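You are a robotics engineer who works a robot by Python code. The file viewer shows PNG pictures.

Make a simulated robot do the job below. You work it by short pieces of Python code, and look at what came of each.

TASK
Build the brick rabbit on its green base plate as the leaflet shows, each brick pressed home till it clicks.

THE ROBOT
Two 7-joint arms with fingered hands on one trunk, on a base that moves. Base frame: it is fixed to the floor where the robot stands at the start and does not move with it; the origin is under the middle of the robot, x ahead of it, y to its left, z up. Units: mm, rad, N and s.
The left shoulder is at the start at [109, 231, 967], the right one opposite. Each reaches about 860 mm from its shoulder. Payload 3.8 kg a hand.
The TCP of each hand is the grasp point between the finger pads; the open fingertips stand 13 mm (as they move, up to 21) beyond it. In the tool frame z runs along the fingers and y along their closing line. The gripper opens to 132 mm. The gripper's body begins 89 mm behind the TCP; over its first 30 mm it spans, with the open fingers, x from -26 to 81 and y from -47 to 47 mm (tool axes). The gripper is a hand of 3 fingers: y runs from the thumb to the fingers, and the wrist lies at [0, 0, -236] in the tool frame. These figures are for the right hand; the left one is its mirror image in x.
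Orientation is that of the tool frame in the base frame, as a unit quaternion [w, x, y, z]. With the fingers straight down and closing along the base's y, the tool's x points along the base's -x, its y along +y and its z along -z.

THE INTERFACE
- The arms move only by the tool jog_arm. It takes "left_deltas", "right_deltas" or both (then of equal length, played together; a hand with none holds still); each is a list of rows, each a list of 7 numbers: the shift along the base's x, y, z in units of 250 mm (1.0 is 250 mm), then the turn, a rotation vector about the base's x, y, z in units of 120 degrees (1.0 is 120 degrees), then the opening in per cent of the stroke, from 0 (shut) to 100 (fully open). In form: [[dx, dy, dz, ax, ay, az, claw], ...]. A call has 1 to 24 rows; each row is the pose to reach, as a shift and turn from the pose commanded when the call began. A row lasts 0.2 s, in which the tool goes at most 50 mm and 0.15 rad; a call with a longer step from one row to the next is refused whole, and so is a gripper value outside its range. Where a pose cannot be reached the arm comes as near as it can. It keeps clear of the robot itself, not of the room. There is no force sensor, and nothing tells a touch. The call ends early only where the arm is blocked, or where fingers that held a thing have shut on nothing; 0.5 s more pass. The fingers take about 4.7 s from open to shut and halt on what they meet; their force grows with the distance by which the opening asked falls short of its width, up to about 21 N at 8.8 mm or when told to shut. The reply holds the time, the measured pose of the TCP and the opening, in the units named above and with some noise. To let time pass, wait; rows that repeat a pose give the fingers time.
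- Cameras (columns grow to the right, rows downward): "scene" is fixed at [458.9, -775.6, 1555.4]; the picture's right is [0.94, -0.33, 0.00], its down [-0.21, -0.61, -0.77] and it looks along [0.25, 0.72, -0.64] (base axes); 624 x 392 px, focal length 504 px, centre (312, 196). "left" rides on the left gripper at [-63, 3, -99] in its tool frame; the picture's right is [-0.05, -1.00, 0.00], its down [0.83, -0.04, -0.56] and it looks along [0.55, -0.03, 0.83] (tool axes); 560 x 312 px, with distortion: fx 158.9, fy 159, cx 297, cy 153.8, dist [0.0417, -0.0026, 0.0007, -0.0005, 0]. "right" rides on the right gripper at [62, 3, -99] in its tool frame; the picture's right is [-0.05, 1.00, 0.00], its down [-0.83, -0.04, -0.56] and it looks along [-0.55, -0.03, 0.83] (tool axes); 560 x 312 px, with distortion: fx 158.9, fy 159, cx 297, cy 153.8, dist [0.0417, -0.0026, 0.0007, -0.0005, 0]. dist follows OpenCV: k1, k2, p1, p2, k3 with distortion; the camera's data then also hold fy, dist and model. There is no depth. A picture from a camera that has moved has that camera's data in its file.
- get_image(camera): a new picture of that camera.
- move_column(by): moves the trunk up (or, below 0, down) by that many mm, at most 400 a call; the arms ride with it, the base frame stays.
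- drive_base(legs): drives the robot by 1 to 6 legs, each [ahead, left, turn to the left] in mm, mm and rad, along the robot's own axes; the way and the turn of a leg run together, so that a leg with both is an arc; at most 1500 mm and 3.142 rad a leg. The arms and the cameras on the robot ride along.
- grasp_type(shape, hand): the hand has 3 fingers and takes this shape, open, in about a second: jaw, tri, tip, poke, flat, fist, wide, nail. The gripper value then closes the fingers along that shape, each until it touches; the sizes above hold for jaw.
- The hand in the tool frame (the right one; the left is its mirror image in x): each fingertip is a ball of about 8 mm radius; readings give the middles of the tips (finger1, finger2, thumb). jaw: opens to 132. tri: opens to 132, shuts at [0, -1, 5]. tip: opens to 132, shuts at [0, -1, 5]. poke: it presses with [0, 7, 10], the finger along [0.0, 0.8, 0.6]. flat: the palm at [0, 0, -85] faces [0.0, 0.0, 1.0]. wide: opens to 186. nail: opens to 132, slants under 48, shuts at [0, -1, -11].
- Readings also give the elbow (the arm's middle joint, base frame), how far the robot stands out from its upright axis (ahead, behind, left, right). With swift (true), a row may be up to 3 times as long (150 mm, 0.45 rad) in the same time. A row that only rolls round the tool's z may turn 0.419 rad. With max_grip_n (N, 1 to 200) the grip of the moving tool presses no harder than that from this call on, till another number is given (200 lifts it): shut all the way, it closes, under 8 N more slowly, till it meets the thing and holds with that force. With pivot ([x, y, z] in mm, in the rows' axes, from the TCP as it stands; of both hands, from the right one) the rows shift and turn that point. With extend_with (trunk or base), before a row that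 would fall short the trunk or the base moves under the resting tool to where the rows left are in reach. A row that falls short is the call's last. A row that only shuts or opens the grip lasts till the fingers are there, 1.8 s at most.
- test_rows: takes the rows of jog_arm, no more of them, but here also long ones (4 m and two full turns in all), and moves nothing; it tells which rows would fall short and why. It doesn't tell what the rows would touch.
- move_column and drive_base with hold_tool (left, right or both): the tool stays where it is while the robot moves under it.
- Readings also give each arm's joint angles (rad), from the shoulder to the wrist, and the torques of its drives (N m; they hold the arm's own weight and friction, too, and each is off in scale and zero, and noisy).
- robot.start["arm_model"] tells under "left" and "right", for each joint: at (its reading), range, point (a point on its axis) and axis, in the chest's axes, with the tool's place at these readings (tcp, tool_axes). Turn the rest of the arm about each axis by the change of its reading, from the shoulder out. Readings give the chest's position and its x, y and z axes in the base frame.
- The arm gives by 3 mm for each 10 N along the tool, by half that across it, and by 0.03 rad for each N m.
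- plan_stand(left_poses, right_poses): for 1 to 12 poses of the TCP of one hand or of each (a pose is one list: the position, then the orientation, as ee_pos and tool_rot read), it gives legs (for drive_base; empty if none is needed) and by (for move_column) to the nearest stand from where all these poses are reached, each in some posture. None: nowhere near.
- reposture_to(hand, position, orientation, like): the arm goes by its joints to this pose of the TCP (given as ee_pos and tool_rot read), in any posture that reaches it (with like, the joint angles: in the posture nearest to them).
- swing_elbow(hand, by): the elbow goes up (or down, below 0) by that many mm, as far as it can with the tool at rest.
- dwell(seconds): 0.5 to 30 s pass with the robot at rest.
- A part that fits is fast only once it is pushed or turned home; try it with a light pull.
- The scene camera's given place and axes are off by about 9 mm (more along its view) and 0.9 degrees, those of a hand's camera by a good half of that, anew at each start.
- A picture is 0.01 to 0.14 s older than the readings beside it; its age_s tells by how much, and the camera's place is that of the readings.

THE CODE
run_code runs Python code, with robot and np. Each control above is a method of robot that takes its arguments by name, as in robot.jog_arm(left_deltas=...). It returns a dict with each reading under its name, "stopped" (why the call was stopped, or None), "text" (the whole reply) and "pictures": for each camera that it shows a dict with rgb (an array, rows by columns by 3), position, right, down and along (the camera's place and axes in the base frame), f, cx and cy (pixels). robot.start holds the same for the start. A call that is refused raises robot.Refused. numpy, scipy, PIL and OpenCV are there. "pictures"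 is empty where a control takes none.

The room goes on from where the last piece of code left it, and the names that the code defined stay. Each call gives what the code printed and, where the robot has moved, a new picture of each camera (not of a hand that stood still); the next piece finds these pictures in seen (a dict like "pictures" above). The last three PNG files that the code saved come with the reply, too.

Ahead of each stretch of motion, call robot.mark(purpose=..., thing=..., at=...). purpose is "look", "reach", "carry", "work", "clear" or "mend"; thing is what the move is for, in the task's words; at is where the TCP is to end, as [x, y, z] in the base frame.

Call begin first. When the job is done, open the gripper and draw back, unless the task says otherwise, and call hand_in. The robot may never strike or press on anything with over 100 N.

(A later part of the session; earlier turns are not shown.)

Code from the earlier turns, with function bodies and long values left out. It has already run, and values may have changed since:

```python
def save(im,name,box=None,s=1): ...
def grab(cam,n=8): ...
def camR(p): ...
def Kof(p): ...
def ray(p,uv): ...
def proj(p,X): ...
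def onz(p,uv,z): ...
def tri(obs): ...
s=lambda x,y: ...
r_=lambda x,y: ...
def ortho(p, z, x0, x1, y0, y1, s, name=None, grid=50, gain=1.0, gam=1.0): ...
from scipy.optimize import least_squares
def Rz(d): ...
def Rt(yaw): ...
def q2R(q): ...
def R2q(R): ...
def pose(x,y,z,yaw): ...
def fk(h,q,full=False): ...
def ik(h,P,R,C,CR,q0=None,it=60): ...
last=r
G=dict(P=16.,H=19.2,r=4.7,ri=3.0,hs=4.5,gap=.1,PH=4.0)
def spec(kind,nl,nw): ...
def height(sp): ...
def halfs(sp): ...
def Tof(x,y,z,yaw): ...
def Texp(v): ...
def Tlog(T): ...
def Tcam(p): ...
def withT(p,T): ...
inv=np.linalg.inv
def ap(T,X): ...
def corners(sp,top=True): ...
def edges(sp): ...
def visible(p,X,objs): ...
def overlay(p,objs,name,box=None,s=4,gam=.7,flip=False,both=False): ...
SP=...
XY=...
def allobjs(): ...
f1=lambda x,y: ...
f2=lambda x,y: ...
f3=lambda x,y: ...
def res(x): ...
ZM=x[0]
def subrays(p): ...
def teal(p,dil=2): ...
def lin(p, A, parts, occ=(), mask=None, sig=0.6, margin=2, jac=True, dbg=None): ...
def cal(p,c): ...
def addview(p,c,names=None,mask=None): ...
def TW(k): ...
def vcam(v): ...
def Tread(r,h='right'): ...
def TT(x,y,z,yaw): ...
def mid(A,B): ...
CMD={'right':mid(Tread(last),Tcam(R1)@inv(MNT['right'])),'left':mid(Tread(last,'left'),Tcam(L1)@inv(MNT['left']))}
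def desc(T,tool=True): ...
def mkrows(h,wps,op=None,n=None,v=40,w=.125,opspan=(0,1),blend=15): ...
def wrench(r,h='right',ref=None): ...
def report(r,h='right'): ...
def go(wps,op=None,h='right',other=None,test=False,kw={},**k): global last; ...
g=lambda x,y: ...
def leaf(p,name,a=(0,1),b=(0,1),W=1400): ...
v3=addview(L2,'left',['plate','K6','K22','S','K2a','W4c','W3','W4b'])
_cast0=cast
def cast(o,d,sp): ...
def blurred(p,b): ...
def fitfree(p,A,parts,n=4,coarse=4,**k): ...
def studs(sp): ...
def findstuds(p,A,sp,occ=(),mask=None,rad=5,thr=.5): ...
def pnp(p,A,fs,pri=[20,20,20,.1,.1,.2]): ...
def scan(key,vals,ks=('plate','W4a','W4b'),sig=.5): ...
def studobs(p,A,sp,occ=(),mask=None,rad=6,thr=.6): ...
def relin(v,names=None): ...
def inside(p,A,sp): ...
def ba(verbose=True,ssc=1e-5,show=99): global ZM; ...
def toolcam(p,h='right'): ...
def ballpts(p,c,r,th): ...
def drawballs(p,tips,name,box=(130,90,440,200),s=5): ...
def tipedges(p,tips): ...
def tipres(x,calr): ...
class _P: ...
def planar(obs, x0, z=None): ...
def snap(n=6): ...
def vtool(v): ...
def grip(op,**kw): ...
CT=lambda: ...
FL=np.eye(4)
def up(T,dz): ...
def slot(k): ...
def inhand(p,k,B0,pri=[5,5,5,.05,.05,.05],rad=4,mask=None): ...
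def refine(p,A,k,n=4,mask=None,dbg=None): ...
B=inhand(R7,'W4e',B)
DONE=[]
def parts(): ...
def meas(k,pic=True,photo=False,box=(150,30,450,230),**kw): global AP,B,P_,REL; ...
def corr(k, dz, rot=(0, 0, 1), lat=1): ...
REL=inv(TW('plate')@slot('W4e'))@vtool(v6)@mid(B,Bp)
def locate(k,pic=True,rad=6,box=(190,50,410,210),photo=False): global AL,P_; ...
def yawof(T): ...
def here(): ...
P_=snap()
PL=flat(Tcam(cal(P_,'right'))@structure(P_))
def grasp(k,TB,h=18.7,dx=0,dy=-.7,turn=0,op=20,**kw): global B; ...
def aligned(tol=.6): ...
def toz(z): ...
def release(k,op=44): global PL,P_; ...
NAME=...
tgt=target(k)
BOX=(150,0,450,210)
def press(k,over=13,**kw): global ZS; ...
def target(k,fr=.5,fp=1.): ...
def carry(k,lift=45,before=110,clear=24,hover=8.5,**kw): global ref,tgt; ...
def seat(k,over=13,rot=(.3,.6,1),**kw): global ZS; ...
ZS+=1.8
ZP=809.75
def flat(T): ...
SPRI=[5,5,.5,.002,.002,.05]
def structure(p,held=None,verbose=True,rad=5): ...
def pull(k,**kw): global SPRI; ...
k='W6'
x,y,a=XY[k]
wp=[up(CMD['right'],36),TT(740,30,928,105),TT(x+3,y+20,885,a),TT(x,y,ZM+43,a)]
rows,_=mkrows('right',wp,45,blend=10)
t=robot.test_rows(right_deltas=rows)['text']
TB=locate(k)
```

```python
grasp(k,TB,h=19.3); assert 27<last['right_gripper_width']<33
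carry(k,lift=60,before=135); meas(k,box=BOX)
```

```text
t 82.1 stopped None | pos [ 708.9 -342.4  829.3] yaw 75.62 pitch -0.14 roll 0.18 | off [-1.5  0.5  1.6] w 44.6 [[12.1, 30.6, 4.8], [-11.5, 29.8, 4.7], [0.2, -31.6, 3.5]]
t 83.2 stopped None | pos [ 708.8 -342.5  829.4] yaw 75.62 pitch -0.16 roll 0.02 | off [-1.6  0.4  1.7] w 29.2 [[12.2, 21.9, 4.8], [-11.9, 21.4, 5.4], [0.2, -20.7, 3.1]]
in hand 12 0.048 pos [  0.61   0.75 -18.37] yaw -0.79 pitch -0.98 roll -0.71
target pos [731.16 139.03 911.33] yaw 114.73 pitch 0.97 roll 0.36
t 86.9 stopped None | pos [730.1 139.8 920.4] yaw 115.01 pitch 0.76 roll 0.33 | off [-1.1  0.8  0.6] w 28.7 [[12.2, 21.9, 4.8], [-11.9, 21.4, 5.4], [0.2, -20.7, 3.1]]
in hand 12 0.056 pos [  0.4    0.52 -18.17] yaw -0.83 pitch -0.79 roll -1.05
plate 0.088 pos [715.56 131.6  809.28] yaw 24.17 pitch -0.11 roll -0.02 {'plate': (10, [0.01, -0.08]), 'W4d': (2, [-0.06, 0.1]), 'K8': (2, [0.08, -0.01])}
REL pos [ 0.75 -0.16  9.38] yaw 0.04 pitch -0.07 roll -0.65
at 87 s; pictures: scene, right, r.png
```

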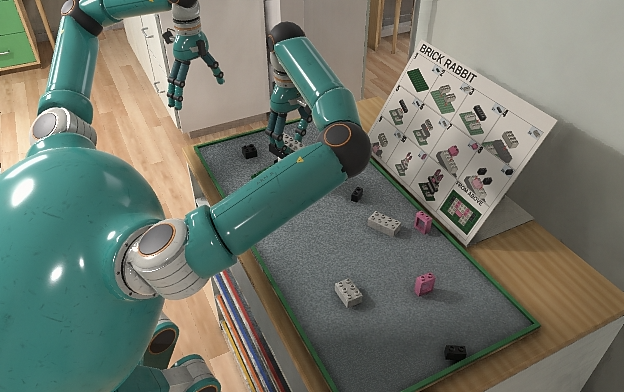

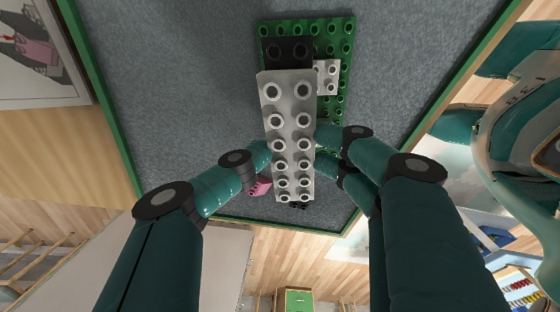

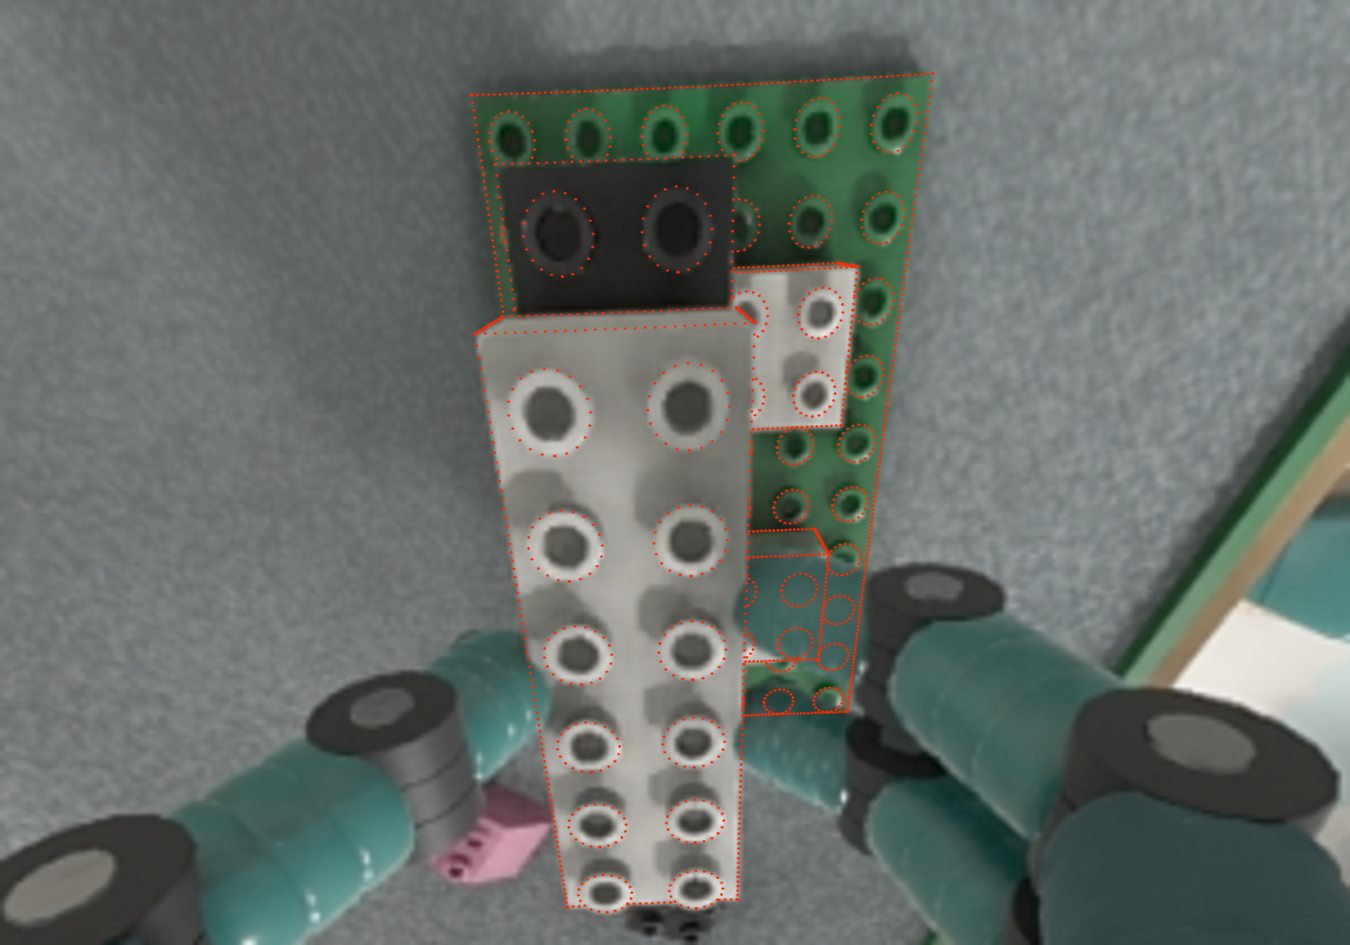

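```python
seat(k,17)
```

```text
t 88.2 stopped None | pos [730.8 138.6 914.8] yaw 115.01 pitch 0.84 roll 0.69 | off [-0.6  0.3  0.4] w 28.7 [[12.2, 21.9, 4.8], [-11.9, 21.4, 5.4], [0.2, -20.7, 3.1]]
in hand 12 0.052 pos [  0.72   0.47 -18.12] yaw -0.80 pitch -1.22 roll -1.20
plate 0.096 pos [715.02 131.51 808.99] yaw 24.24 pitch -0.06 roll -0.04 {'plate': (14, [-0.02, -0.06]), 'W4d': (2, [0.0, 0.01]), 'K8': (2, [0.04, 0.03])}
REL pos [-0.11 -0.03  4.23] yaw -0.05 pitch -0.34 roll -0.53
t 89.7 stopped None | pos [731.7 139.  906.8] yaw 114.91 pitch 0.63 roll 0.14 | off [ 0.4  0.6 13.6] w 31.5 [[11.8, 21.0, 4.4], [-11.9, 21.0, 4.9], [0.2, -20.7, 3.1]]
F [ -1.317   1.314 -27.949  -0.145  -0.121   0.006]
in hand 12 0.056 pos [  0.39   0.62 -14.85] yaw -0.79 pitch -0.74 roll -0.70
plate 0.066 pos [716.53 131.18 809.36] yaw 24.20 pitch -0.04 roll -0.07 {'plate': (11, [-0.03, -0.02]), 'W4d': (2, [0.01, -0.04]), 'K8': (2, [0.03, 0.04])}
REL pos [-0.    0.06  0.28] yaw -0.06 pitch -0.17 roll -0.54
at 90 s; pictures: scene, right, r.png
```

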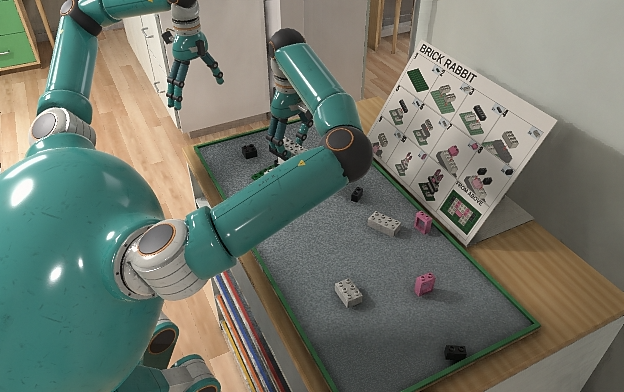

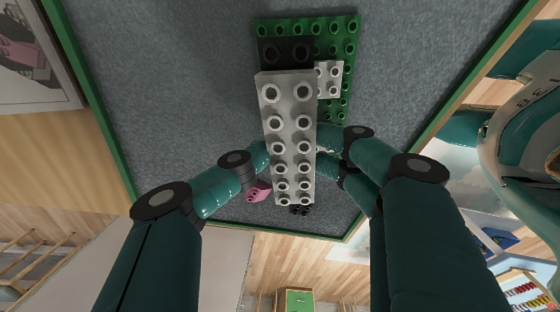

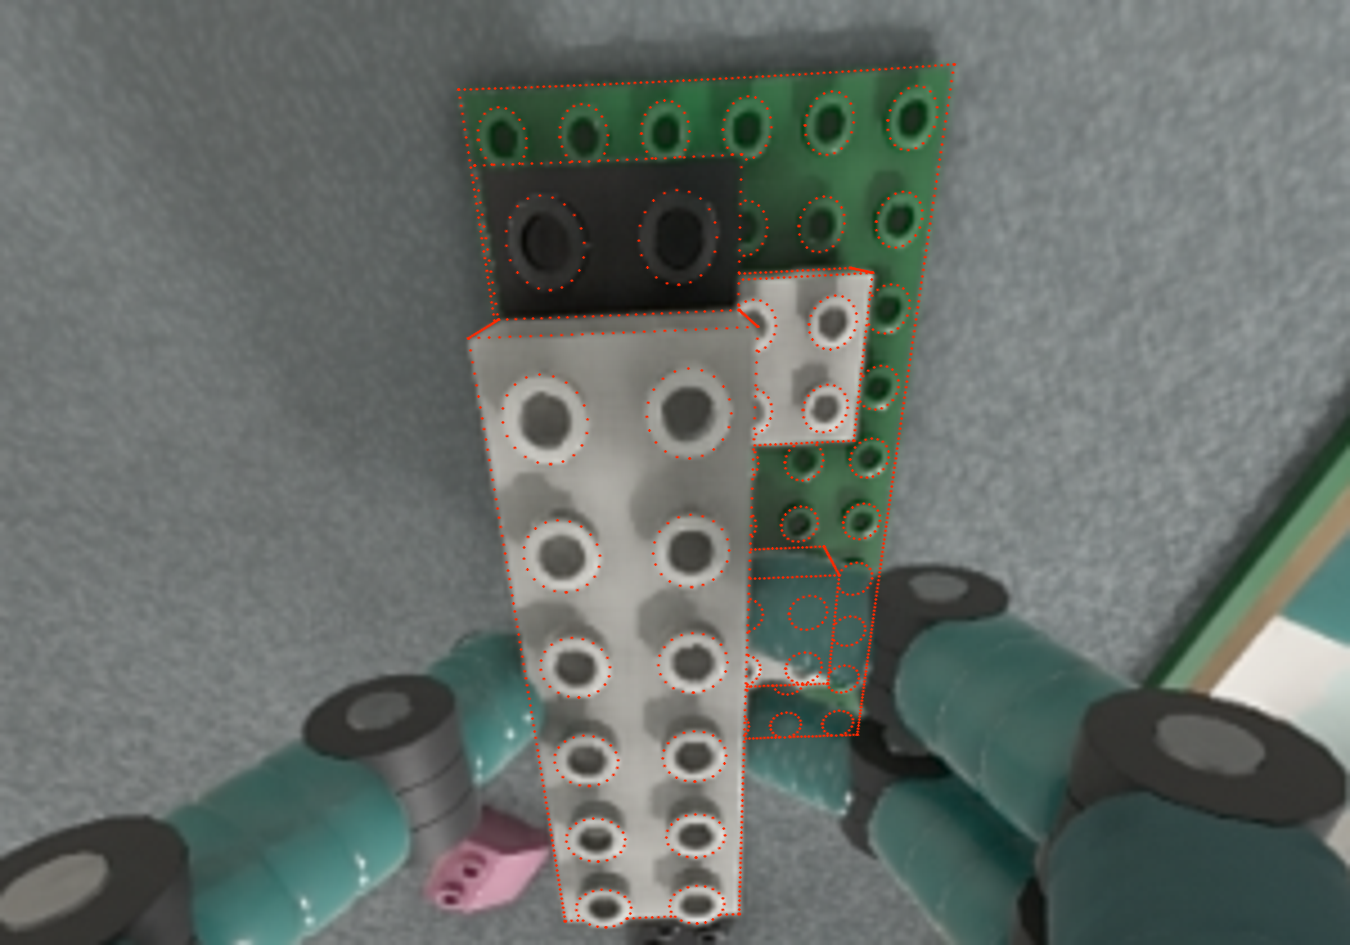

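```python
ZS-=.7
assert pull(k)
release(k)
k='S'; a=XY[k][2]; x,y,_=ap(TW(k),[5,0,0])
C=CMD['right'][:3,3]
wp=[up(CMD['right'],34),TT(x,y,940,38),TT(x,y,ZM+44,a)]
rows,_=mkrows('right',wp,44,blend=10); t=robot.test_rows(right_deltas=rows)['text']; print(len(rows),t)
assert 'every row' in t
robot.mark(purpose='reach',thing=NAME[k],at=[round(x),round(y),829])
go(wp,44,blend=10)
TB=locate(k,box=(230,70,360,180))
```

```text
t 91.5 stopped None | pos [733.6 139.9 912.1] yaw 114.91 pitch 0.94 roll 0.62 | off [ 2.3  1.5 -0.4] w 30.9 [[11.8, 22.9, 4.3], [-11.8, 22.1, 3.8], [0.2, -20.7, 3.1]]
in hand 12 0.045 pos [  0.54   0.7  -17.01] yaw -0.67 pitch -1.28 roll -1.02
plate 0.074 pos [716.63 132.56 811.49] yaw 24.24 pitch 0.20 roll 0.13 {'plate': (10, [-0.01, -0.03]), 'W4d': (2, [0.07, 0.05]), 'K8': (2, [-0.01, -0.01])}
REL pos [-0.11  0.09  0.95] yaw 0.03 pitch -0.16 roll -0.67
structure rose 1.68
t 92.2 stopped None | pos [731.8 138.9 910.5] yaw 114.91 pitch 0.84 roll 0.68 | off [0.5 0.5 1.6] w 30.9 [[11.8, 22.9, 4.3], [-11.8, 22.1, 3.8], [0.2, -20.7, 3.1]]
t 93.5 stopped None | pos [731.5 137.5 910.5] yaw 114.91 pitch 0.94 roll 0.62 | off [ 0.2 -0.9  1.6] w 44.6 [[12.3, 29.4, 4.5], [-12.1, 30.0, 4.7], [-0.3, -30.8, 3.1]]
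plate 0.067 pos [716.38 131.22 810.17] yaw 24.27 pitch -0.26 roll 0.07 {'plate': (10, [0.03, -0.03]), 'W4e': (1, [-0.02, -0.1]), 'W4d': (2, [0.01, -0.05]), 'K8': (2, [-0.04, 0.06]), 'W6': (12, [-0.0, 0.0])}
23 every row is in reach
right fingertips at the last pose, as now bent (base frame): [[732.0, 310.0, 850.0], [756.0, 307.0, 850.0], [733.0, 249.0, 851.0]]
t 98.5 stopped None | pos [738.8 278.6 855.6] yaw -10.21 pitch -0.02 roll -0.23 | off [ 0.2 -0.1  1.1] w 43.7 [[12.2, 30.2, 5.6], [-12.1, 30.0, 4.7], [-0.3, -30.8, 3.1]]
S 2 0.045 pos [733.44 279.88 810.41] yaw -10.06 pitch 0.00 roll 0.00 map [733.724 279.606 -10.524]
to tool pos [ -5.22   0.88 -44.73] yaw 0.16 pitch 0.00 roll 0.20
at 99 s; pictures: scene, right, r.png
```

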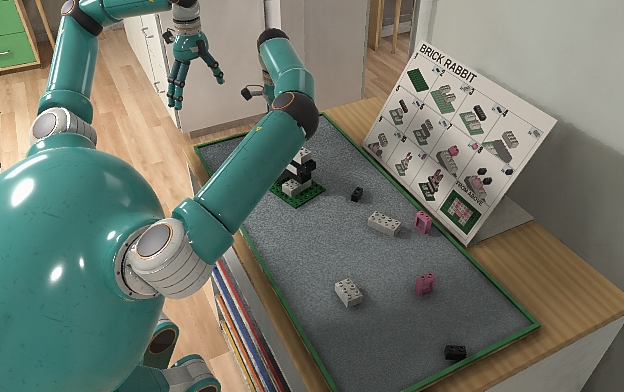

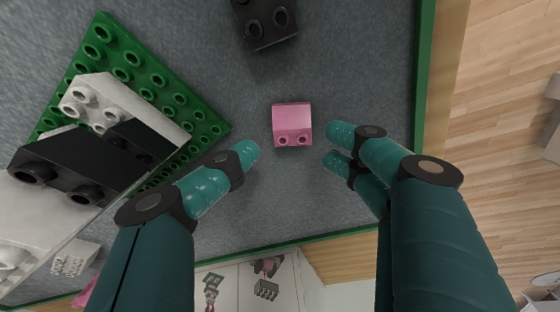

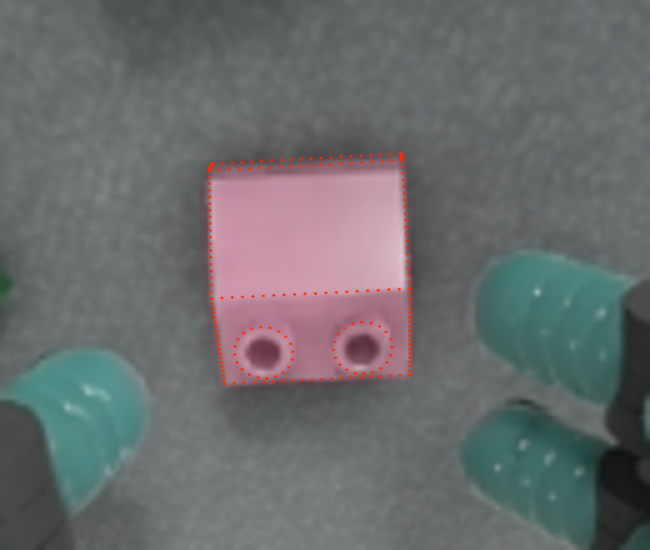

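```python
PS=P_; AP=structure(PS)
overlay(withT(PS,np.eye(4)),[(s_,AP@T) for s_,T in parts()],'a.png',(0,0,240,312),3.2,both=True,gam=.55)
for lip in [3,4,5,6,7,8,9,10]:
    G['lip']=lip; print(lip,lin(PS,AL,[(SP['S'],np.eye(4))],jac=False,sig=.5)['rms'])
L5=grab('left'); overlay(withT(L5,vcam(v3)),[(s_,PL@T) for s_,T in parts()],'l.png',(255,170,345,280),8,both=True,flip=True)
```

```text
plate 0.089 pos [717.16 132.66 809.61] yaw 24.27 pitch -0.10 roll -0.03 {'plate': (20, [0.02, -0.01]), 'W4e': (3, [-0.03, 0.03]), 'K8': (2, [-0.02, 0.1])}
3 13.783438780011274
4 12.860063180114505
5 11.934270875528501
6 11.064766119020502
7 10.253996630709139
8 9.618923795455794
9 9.397411477610966
10 9.706368757724023
at 99 s; pictures: a.png, l.png
```

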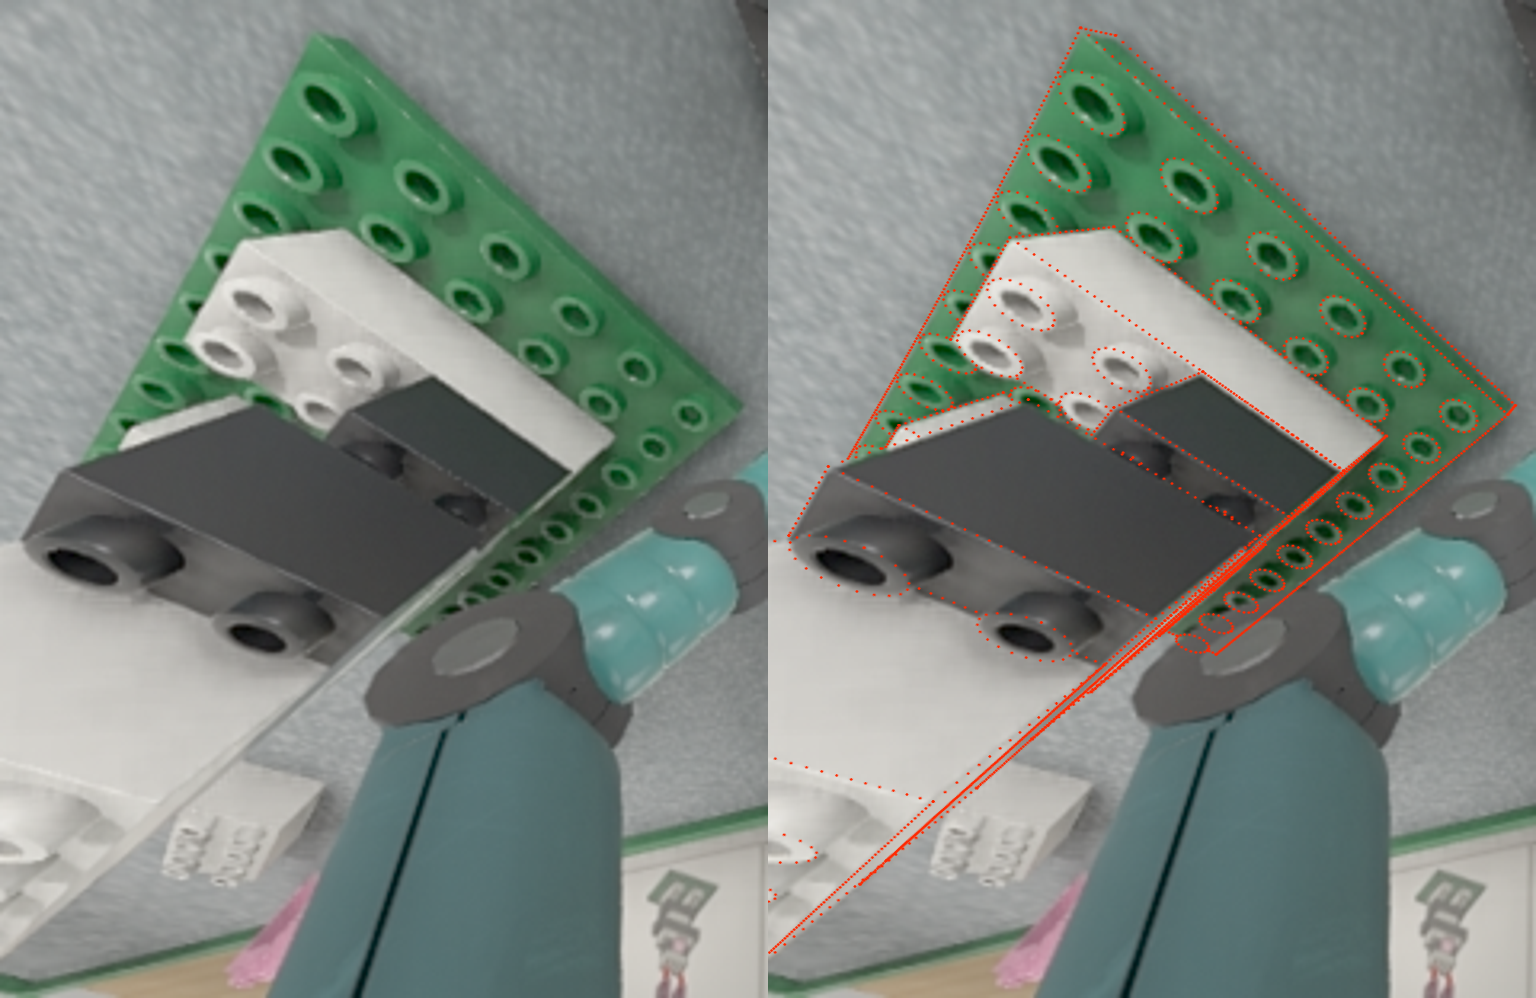

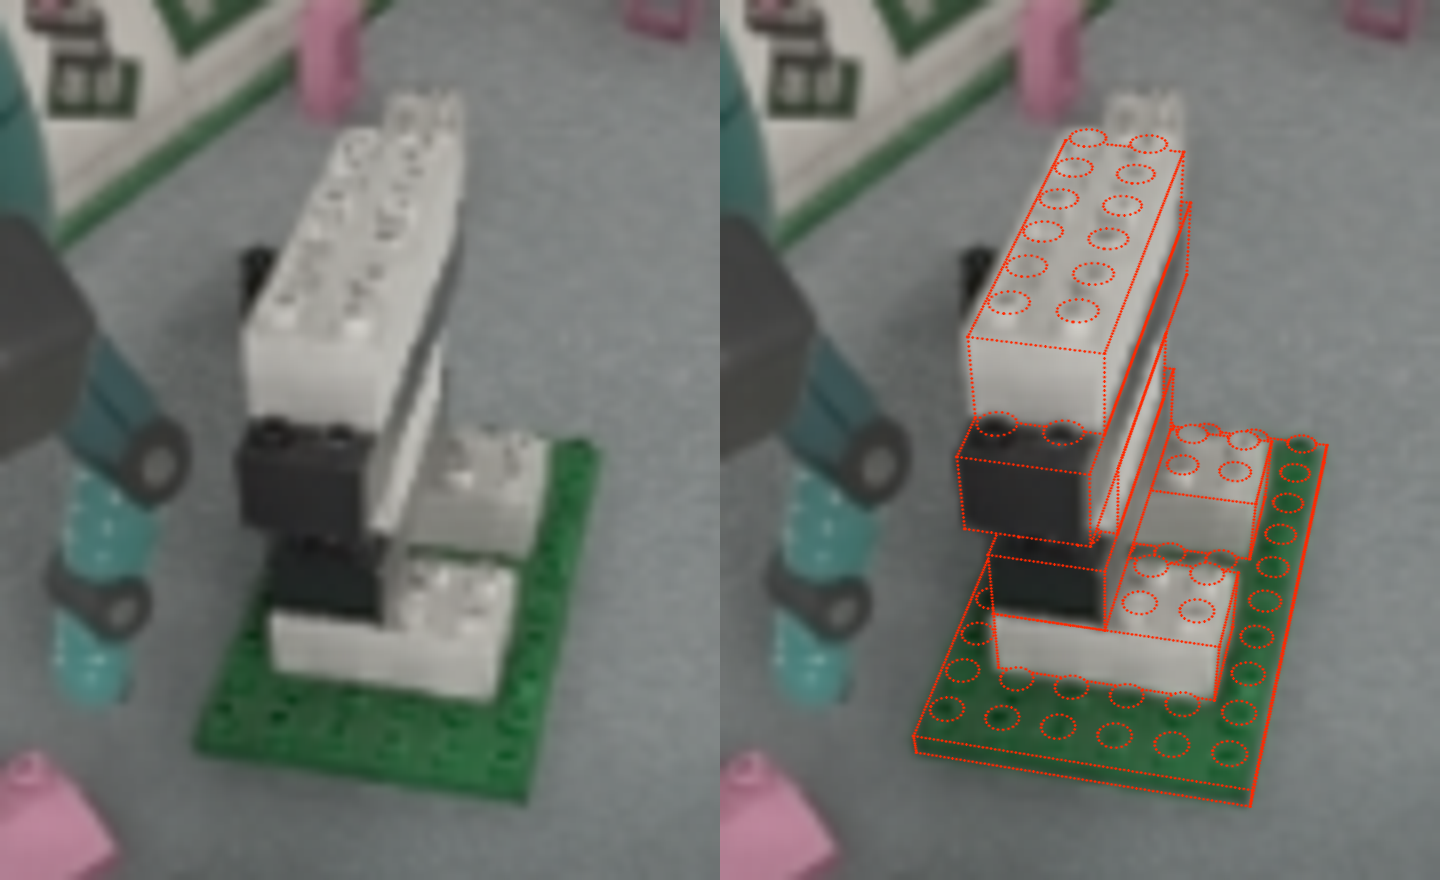

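```python
G['lip']=8.8
def fmask(p):
    m=teal(p,2); m[120:185,:252]=True; m[115:190,338:]=True; return m
def inhand2(p,k,B0,pri=[3,3,1,.025,.025,.05],rad=4,mask=None,dbg=None):
    A0=A=inv(CT())@B0; p0=withT(p,np.eye(4))
    for rd in (rad,2):
        fs=findstuds(p,A,SP[k],rad=rd,thr=.6); A,e=pnp(p,A0,fs,pri)
    print('studs  ',len(fs),desc(FL@CT()@A,False))
    X=np.array([f[0] for f in fs]); U=np.array([f[1] for f in fs]); m=fmask(p) if mask is None else mask
    for i in range(6):
        o=lin(p,A,[(SP[k],np.eye(4))],mask=m,sig=.5,dbg=dbg); Ab=A@Texp(o['d']*1.2)
        s_=least_squares(lambda x:np.r_[((proj(p0,ap(A0@Texp(x),X))-U)/.12).ravel(),x/pri,o['L']@Tlog(inv(Ab)@A0@Texp(x))],Tlog(inv(A0)@A),x_scale=[1,1,1,.01,.01,.01]); A=A0@Texp(s_.x)
    print('in hand',desc(FL@CT()@A,False),np.sqrt(np.diag(inv(s_.jac.T@s_.jac)))); return CT()@A
inhand1=inhand; inhand=inhand2
grasp(k,TB,h=18.8,dx=4,dbg='d.png')
P_=snap(); overlay(withT(P_,np.eye(4)),[(SP[k],inv(CT())@B)],'r.png',(235,95,355,185),6.4,both=True)
```

```text
t 99.6 stopped None | pos [736.6 278.8 829.5] yaw -10.21 pitch -0.02 roll -0.23 | off [-0.9 -0.3  0.9] w 43.7 [[12.2, 30.2, 5.6], [-12.1, 30.0, 4.7], [-0.3, -30.8, 3.1]]
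t 100.9 stopped None | pos [736.6 278.6 829.9] yaw -10.21 pitch -0.02 roll -0.23 | off [-0.9 -0.5  1.3] w 27.2 [[12.3, 21.3, 4.4], [-12.0, 22.0, 4.7], [0.5, -20.8, 3.3]]
studs   2 pos [ -3.28   1.65 -18.92] yaw 0.63 pitch 0.10 roll 0.07
in hand pos [ -2.54   1.15 -19.05] yaw -0.08 pitch -1.97 roll -1.34 [0.117 0.132 0.147 0.007 0.006 0.005]
at 101 s; pictures: scene, right, d.png, r.png
```

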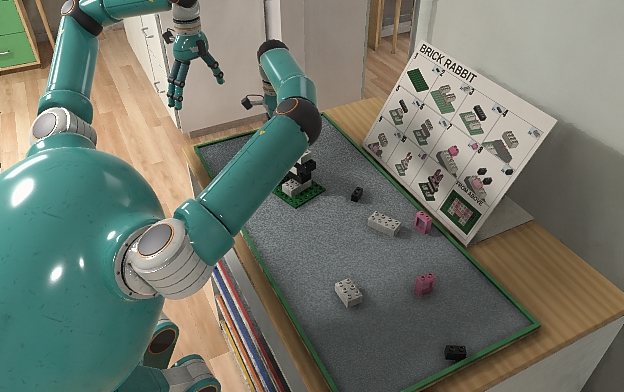

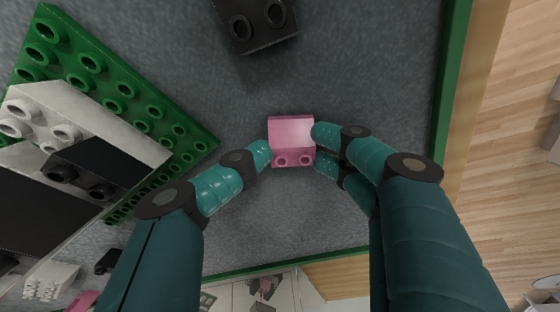

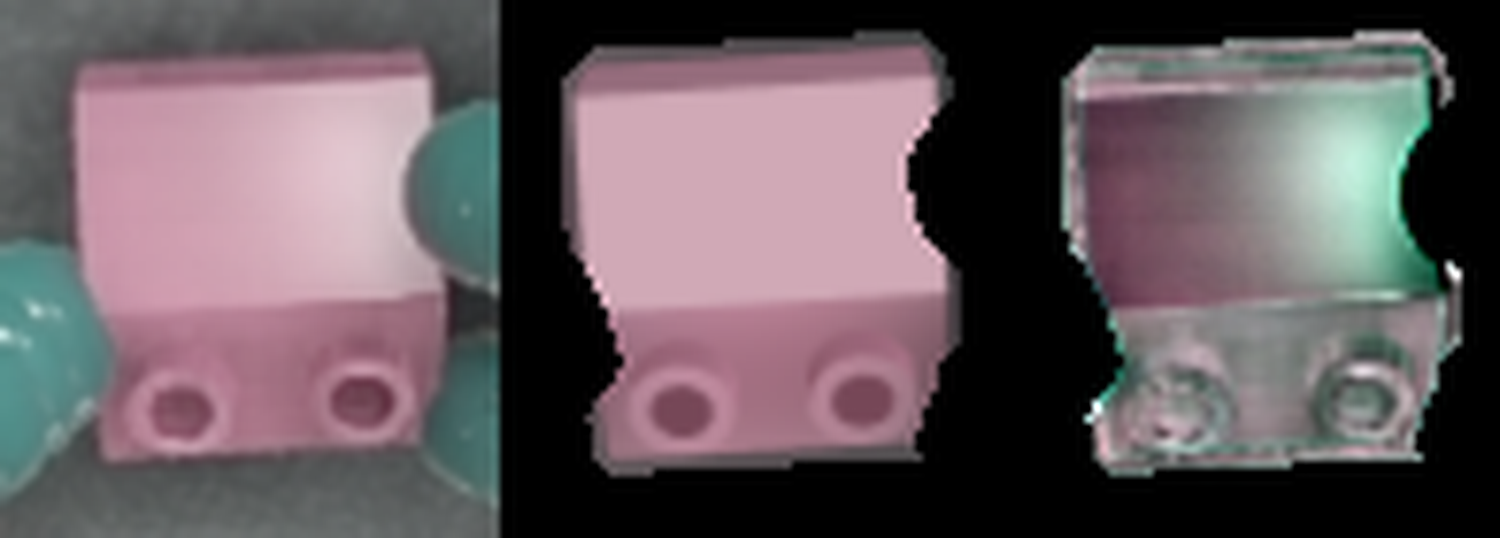

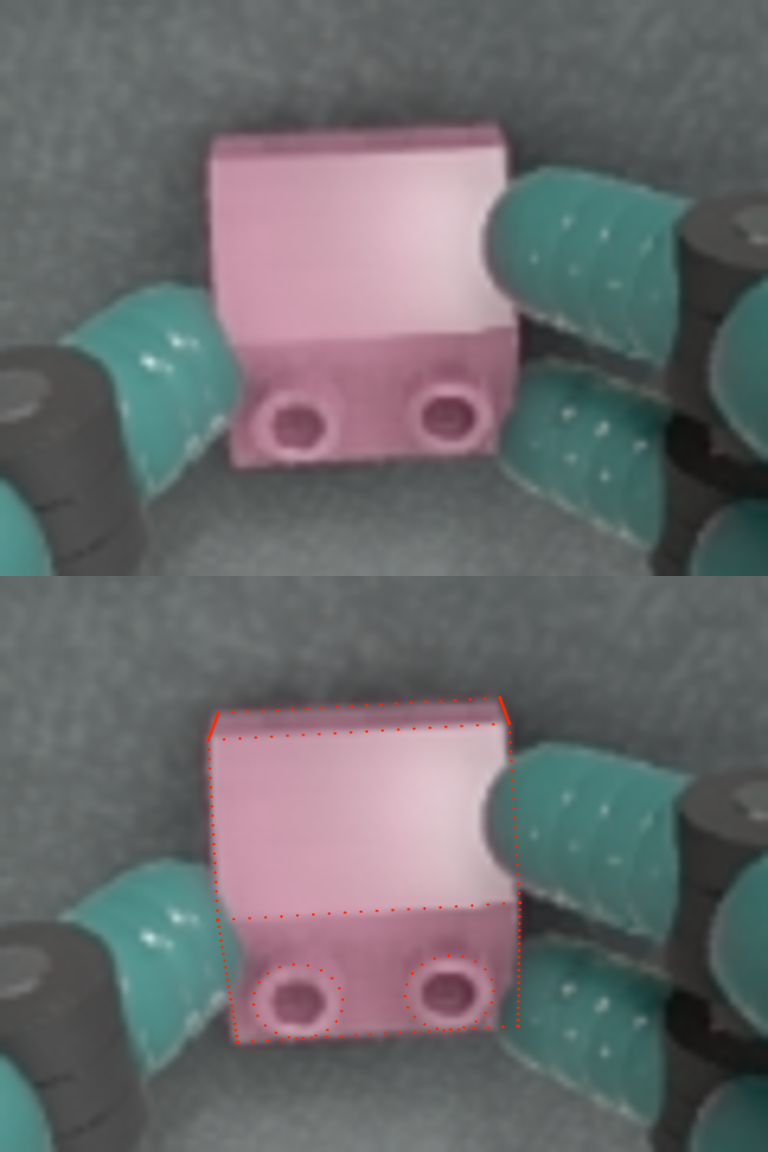

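```python
def cast(o,d,sp):
    t,c,F=_cast0(o,d,sp); F[:,9]+=F[:,10]; F[:,10]=0; F[:,13]=0; F[:,14]=0
    X=o+d*np.minimum(t,5000)[:,None]
    if sp['kind']=='slope':
        F[:,10]=F[:,6]*X[:,0]/16; F[:,13]=F[:,6]*X[:,1]/16; F[:,14]=F[:,6]*(X[:,1]/16)**2; F[:,5]=F[:,6]*(X[:,1]/16)**3
    elif sp['nw']==1:
        sd=F[:,3]+F[:,4]; F[:,10]=sd*X[:,0]/16; F[:,13]=sd*X[:,2]/19
    return t,c,F
for lip in [7,7.5,8,8.5,9,9.6]:
    G['lip']=lip; print(lip,lin(PS,AL,[(SP['S'],np.eye(4))],jac=False,sig=.5)['rms'])
tgt=target(k)
robot.mark(purpose='carry',thing=NAME[k],at=tgt[:3,3].round().tolist())
go(up(CMD['right'],18),n=3)
P_=snap(); B0=FL@Tof(-3.3,1.6,-18.9,0)
for lip in [8,8.8]:
    G['lip']=lip; B=inhand(P_,k,B0,dbg='d.png')
```

```text
7 7.968496923728493
7.5 7.809138613500464
8 7.658090787220842
8.5 7.589844437362697
9 7.721717207407506
9.6 8.002150686740523
t 101.9 stopped None | pos [737.6 279.4 845.3] yaw -10.21 pitch -0.01 roll -0.11 | off [ 0.1  0.3 -1.3] w 26.5 [[11.5, 19.8, 4.2], [-12.0, 22.0, 4.7], [-0.2, -19.7, 3.7]]
studs   2 pos [ -3.6    2.21 -19.23] yaw 1.07 pitch 0.06 roll -0.17
in hand pos [ -3.19   2.38 -18.69] yaw 0.65 pitch -2.36 roll -0.06 [0.129 0.145 0.156 0.008 0.008 0.005]
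studs   2 pos [ -3.6    2.21 -19.23] yaw 1.07 pitch 0.06 roll -0.17
in hand pos [ -3.12   2.28 -18.74] yaw 0.11 pitch -2.45 roll -0.50 [0.143 0.157 0.157 0.008 0.008 0.006]
at 102 s; pictures: scene, right, d.png
```

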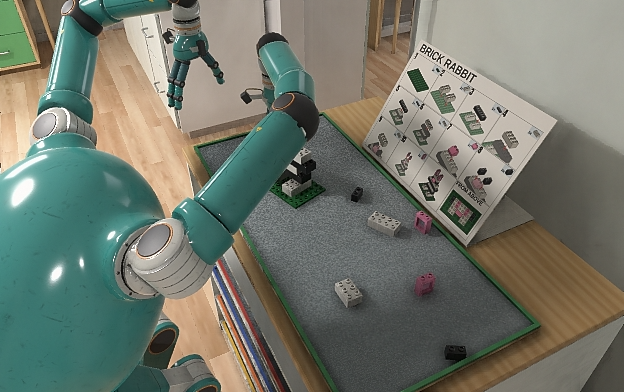

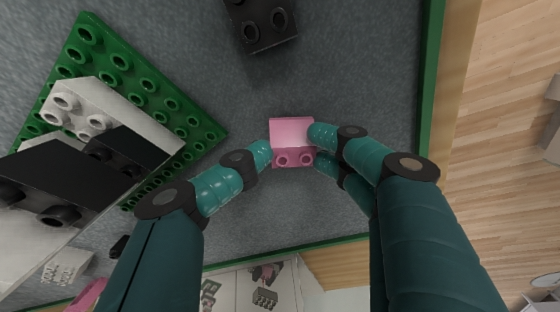

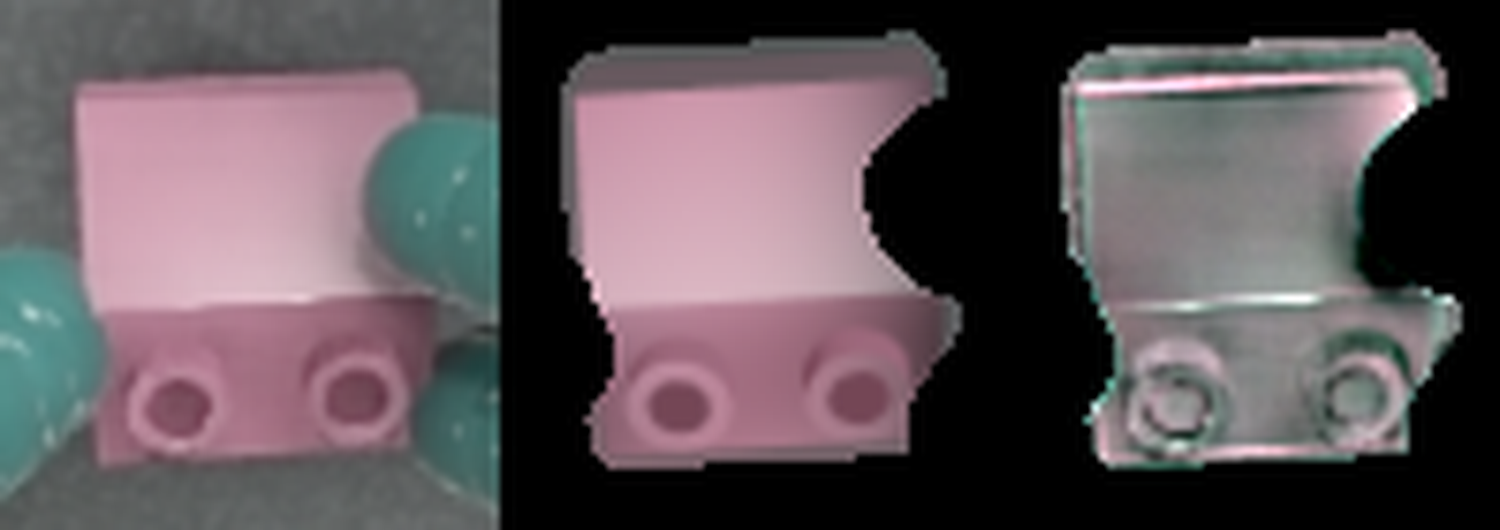

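```python
G['lip']=8.4
def about(Bm,c,rv): return Bm@Texp([*c,0,0,0])@Texp([0,0,0,*np.radians(rv)])@Texp([*(-np.array(c)),0,0,0])
Pn=snap(); print('change',np.abs(Pn['rgb']-P_['rgb'])[110:175,260:325].mean())
for pt in [-5,-9,-13]:
    Bt=inhand(Pn,k,about(B,[8,0,23.6],[0,pt+2.4,0]),pri=[5,5,3,.1,.1,.1],dbg='d.png'); print(lin(Pn,inv(CT())@Bt,[(SP[k],np.eye(4))],mask=fmask(Pn),jac=False,sig=.5)['rms'])
overlay(withT(Pn,np.eye(4)),[(SP[k],inv(CT())@Bt)],'r.png',(235,95,355,185),6.4,both=True)
```

```text
change 0.5550558842866535
studs   2 pos [ -1.59   2.07 -20.03] yaw 0.86 pitch -4.33 roll -0.61
in hand pos [ -0.36   0.59 -20.03] yaw -1.81 pitch -7.83 roll -4.93 [0.086 0.115 0.14  0.006 0.004 0.004]
9.933673842999939
studs   2 pos [  0.12   2.1  -20.42] yaw 0.86 pitch -8.35 roll -0.58
in hand pos [ -0.34   0.4  -20.08] yaw -2.12 pitch -7.81 roll -5.47 [0.081 0.121 0.143 0.006 0.004 0.004]
9.867106275350917
studs   2 pos [  1.86   2.14 -20.69] yaw 0.85 pitch -12.36 roll -0.54
in hand pos [  0.5    0.01 -20.99] yaw -2.49 pitch -8.39 roll -6.31 [0.102 0.151 0.173 0.008 0.005 0.004]
10.16349002868098
at 102 s; pictures: d.png, r.png
```

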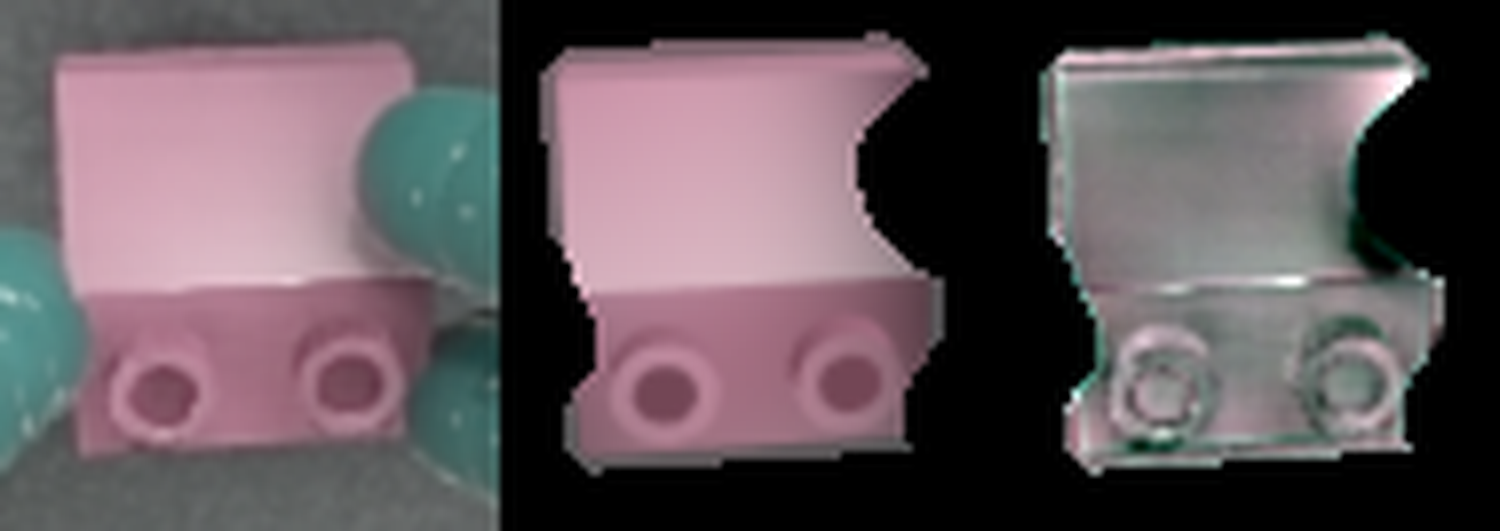

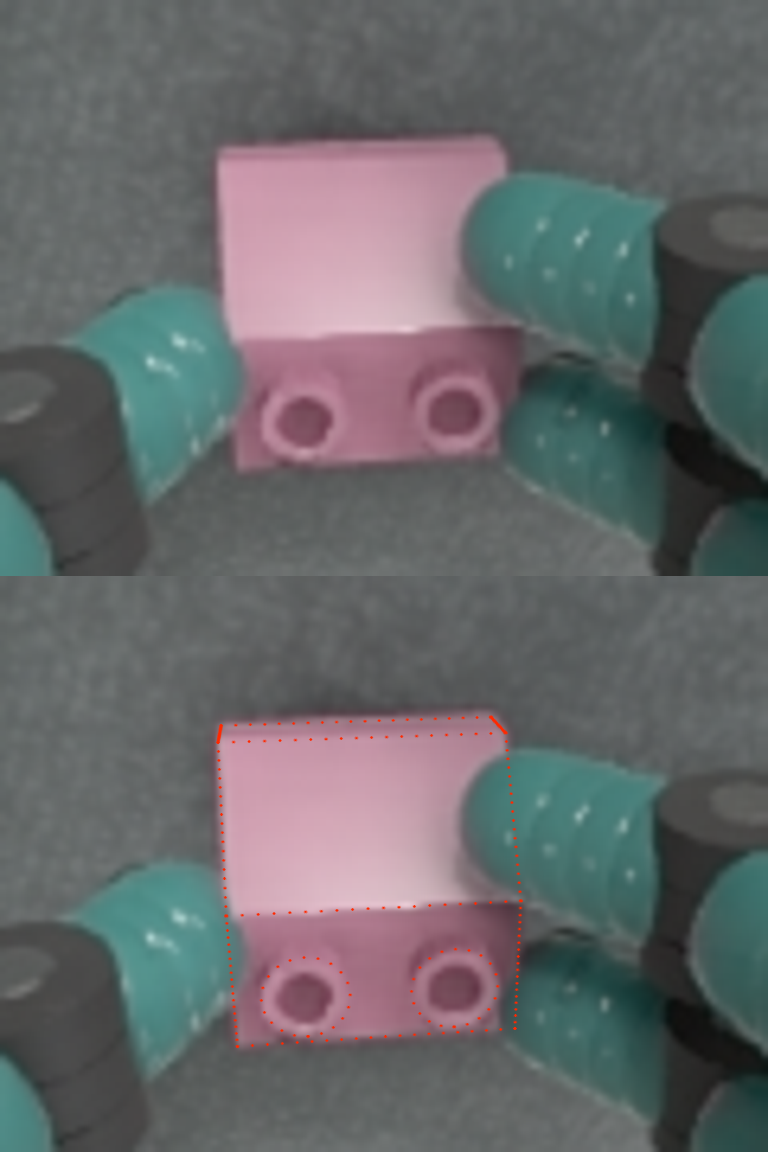

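```python
def leanpose(TBk,c,pitch):
    T=Tof(*TBk[:3,3],yawof(TBk))@Texp([*c,0,np.radians(pitch),0])@Texp([0,0,4.7,0,0,0]); return T@FL
Tg=leanpose(TB,[1.5,-.7,11.2],-14); print(desc(Tg))
rows,_=mkrows('right',[Tg],44); t=robot.test_rows(right_deltas=rows)['text']; print(t)
robot.mark(purpose='mend',thing=NAME[k],at=Tg[:3,3].round().tolist())
go(up(CMD['right'],-17.7),n=3); grip(44)
TB=locate(k,box=(230,70,360,180))
```

```text
pos [733.9  279.76 825.53] yaw -10.36 pitch -14.00 roll -0.00
every row is in reach
right fingertips at the last pose, as now bent (base frame): [[727.0, 301.0, 819.0], [750.0, 300.0, 824.0], [731.0, 261.0, 823.0]]
t 102.9 stopped None | pos [737.4 280.2 831.9] yaw -10.33 pitch 0.01 roll 0.11 | off [-0.1  1.1  3. ] w 26.8 [[11.6, 18.1, 4.3], [-12.0, 22.0, 4.7], [-0.5, -20.8, 3.6]]
t 104.0 stopped None | pos [736.9 279.6 828.8] yaw -10.21 pitch -0.13 roll -0.22 | off [-0.6  0.5 -0.1] w 44.4 [[11.8, 29.9, 5.1], [-11.7, 30.5, 4.4], [-0.3, -29.9, 3.8]]
S 2 0.023 pos [735.34 279.82 810.43] yaw -15.28 pitch 0.00 roll 0.00 map [733.724 279.606 -10.524]
to tool pos [ -1.32   0.01 -18.19] yaw -5.11 pitch 0.10 roll 0.16
at 104 s; pictures: scene, right, r.png
```

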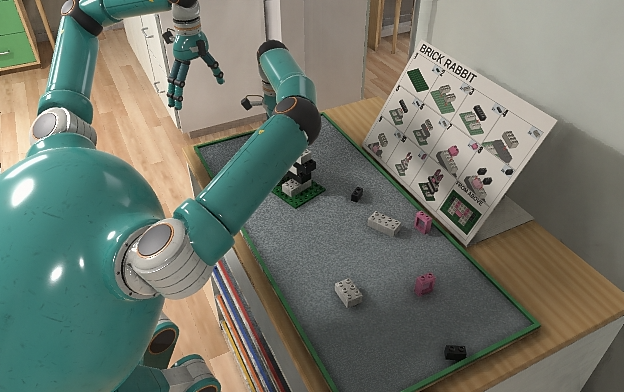

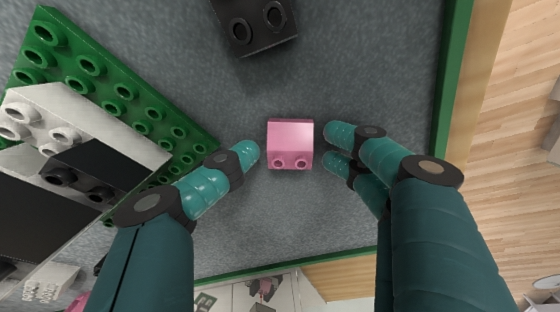

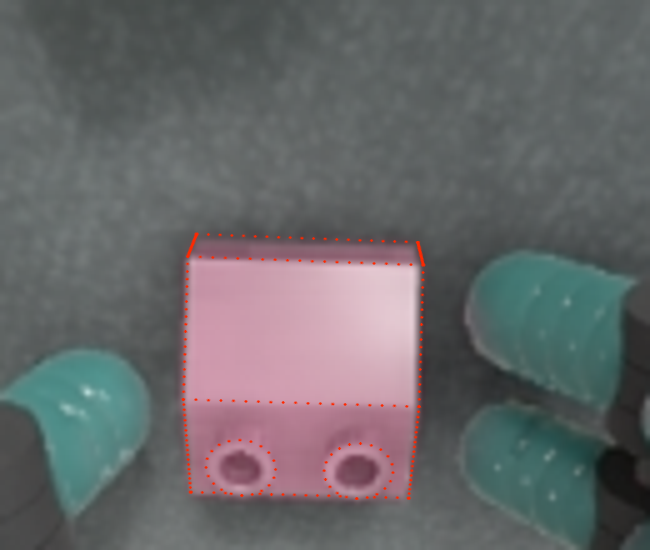

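```python
XY['S']=np.array([735.3,279.8,-15.3])
Tg=leanpose(TB,[1.5,-.7,11.2],-14); print(desc(Tg))
go(Tg,n=3)
TB=locate(k,pic=False); M=inv(TB)@CMD['right']; print('tips in brick frame',ap(M,last['right_fingertips']))
c=ap(M,[0,0,4.7]); print(c)
if abs(c[0]-1.5)>1.2 or abs(c[2]-11.2)>.9: go(leanpose(TB,[1.5,-.7,11.2],-14),n=1)
grip(20,max_grip_n=14)
P_=snap(); B=inhand(P_,k,inv(CMD['right'])@TB,dbg='d.png'); print('tips in brick frame',ap(inv(B),last['right_fingertips']))
overlay(withT(P_,np.eye(4)),[(SP[k],inv(CT())@B)],'r.png',(235,95,355,185),6.4,both=True)
```

```text
pos [736.34 278.58 826.44] yaw -15.47 pitch -14.00 roll 0.00
t 105.1 stopped None | pos [735.  278.9 826.5] yaw -15.31 pitch -14.10 roll 0.27 | off [-1.3  0.3  0.1] w 43.9 [[12.1, 30.2, 5.2], [-11.7, 30.5, 4.4], [-0.3, -29.9, 3.8]]
S 2 0.081 pos [734.64 279.08 810.78] yaw -14.60 pitch -0.00 roll -0.00 map [735.3 279.8 -15.3]
to tool pos [ -5.08  -0.31 -15.46] yaw 0.69 pitch 14.06 roll -0.12
tips in brick frame [[ -8.945  30.578   8.401]
 [ 13.95   30.579  14.959]
 [  2.045 -29.675  12.466]]
[ 2.32   0.228 11.672]
t 106.0 stopped None | pos [735.  278.8 826.4] yaw -15.30 pitch -14.00 roll 0.14 | off [-1.3  0.2 -0. ] w 29.3 [[11.6, 21.4, 6.0], [-12.1, 22.5, 4.7], [0.5, -21.6, 2.9]]
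studs   2 pos [ -4.15   0.24 -15.76] yaw 0.98 pitch 14.16 roll -0.12
in hand pos [ -3.78   0.36 -15.32] yaw 1.69 pitch 10.29 roll 0.31 [0.095 0.078 0.079 0.004 0.005 0.004]
tips in brick frame [[ -8.743  21.3     7.769]
 [ 14.365  21.729  13.282]
 [  0.371 -21.983  12.808]]
at 106 s; pictures: scene, right, d.png, r.png
```

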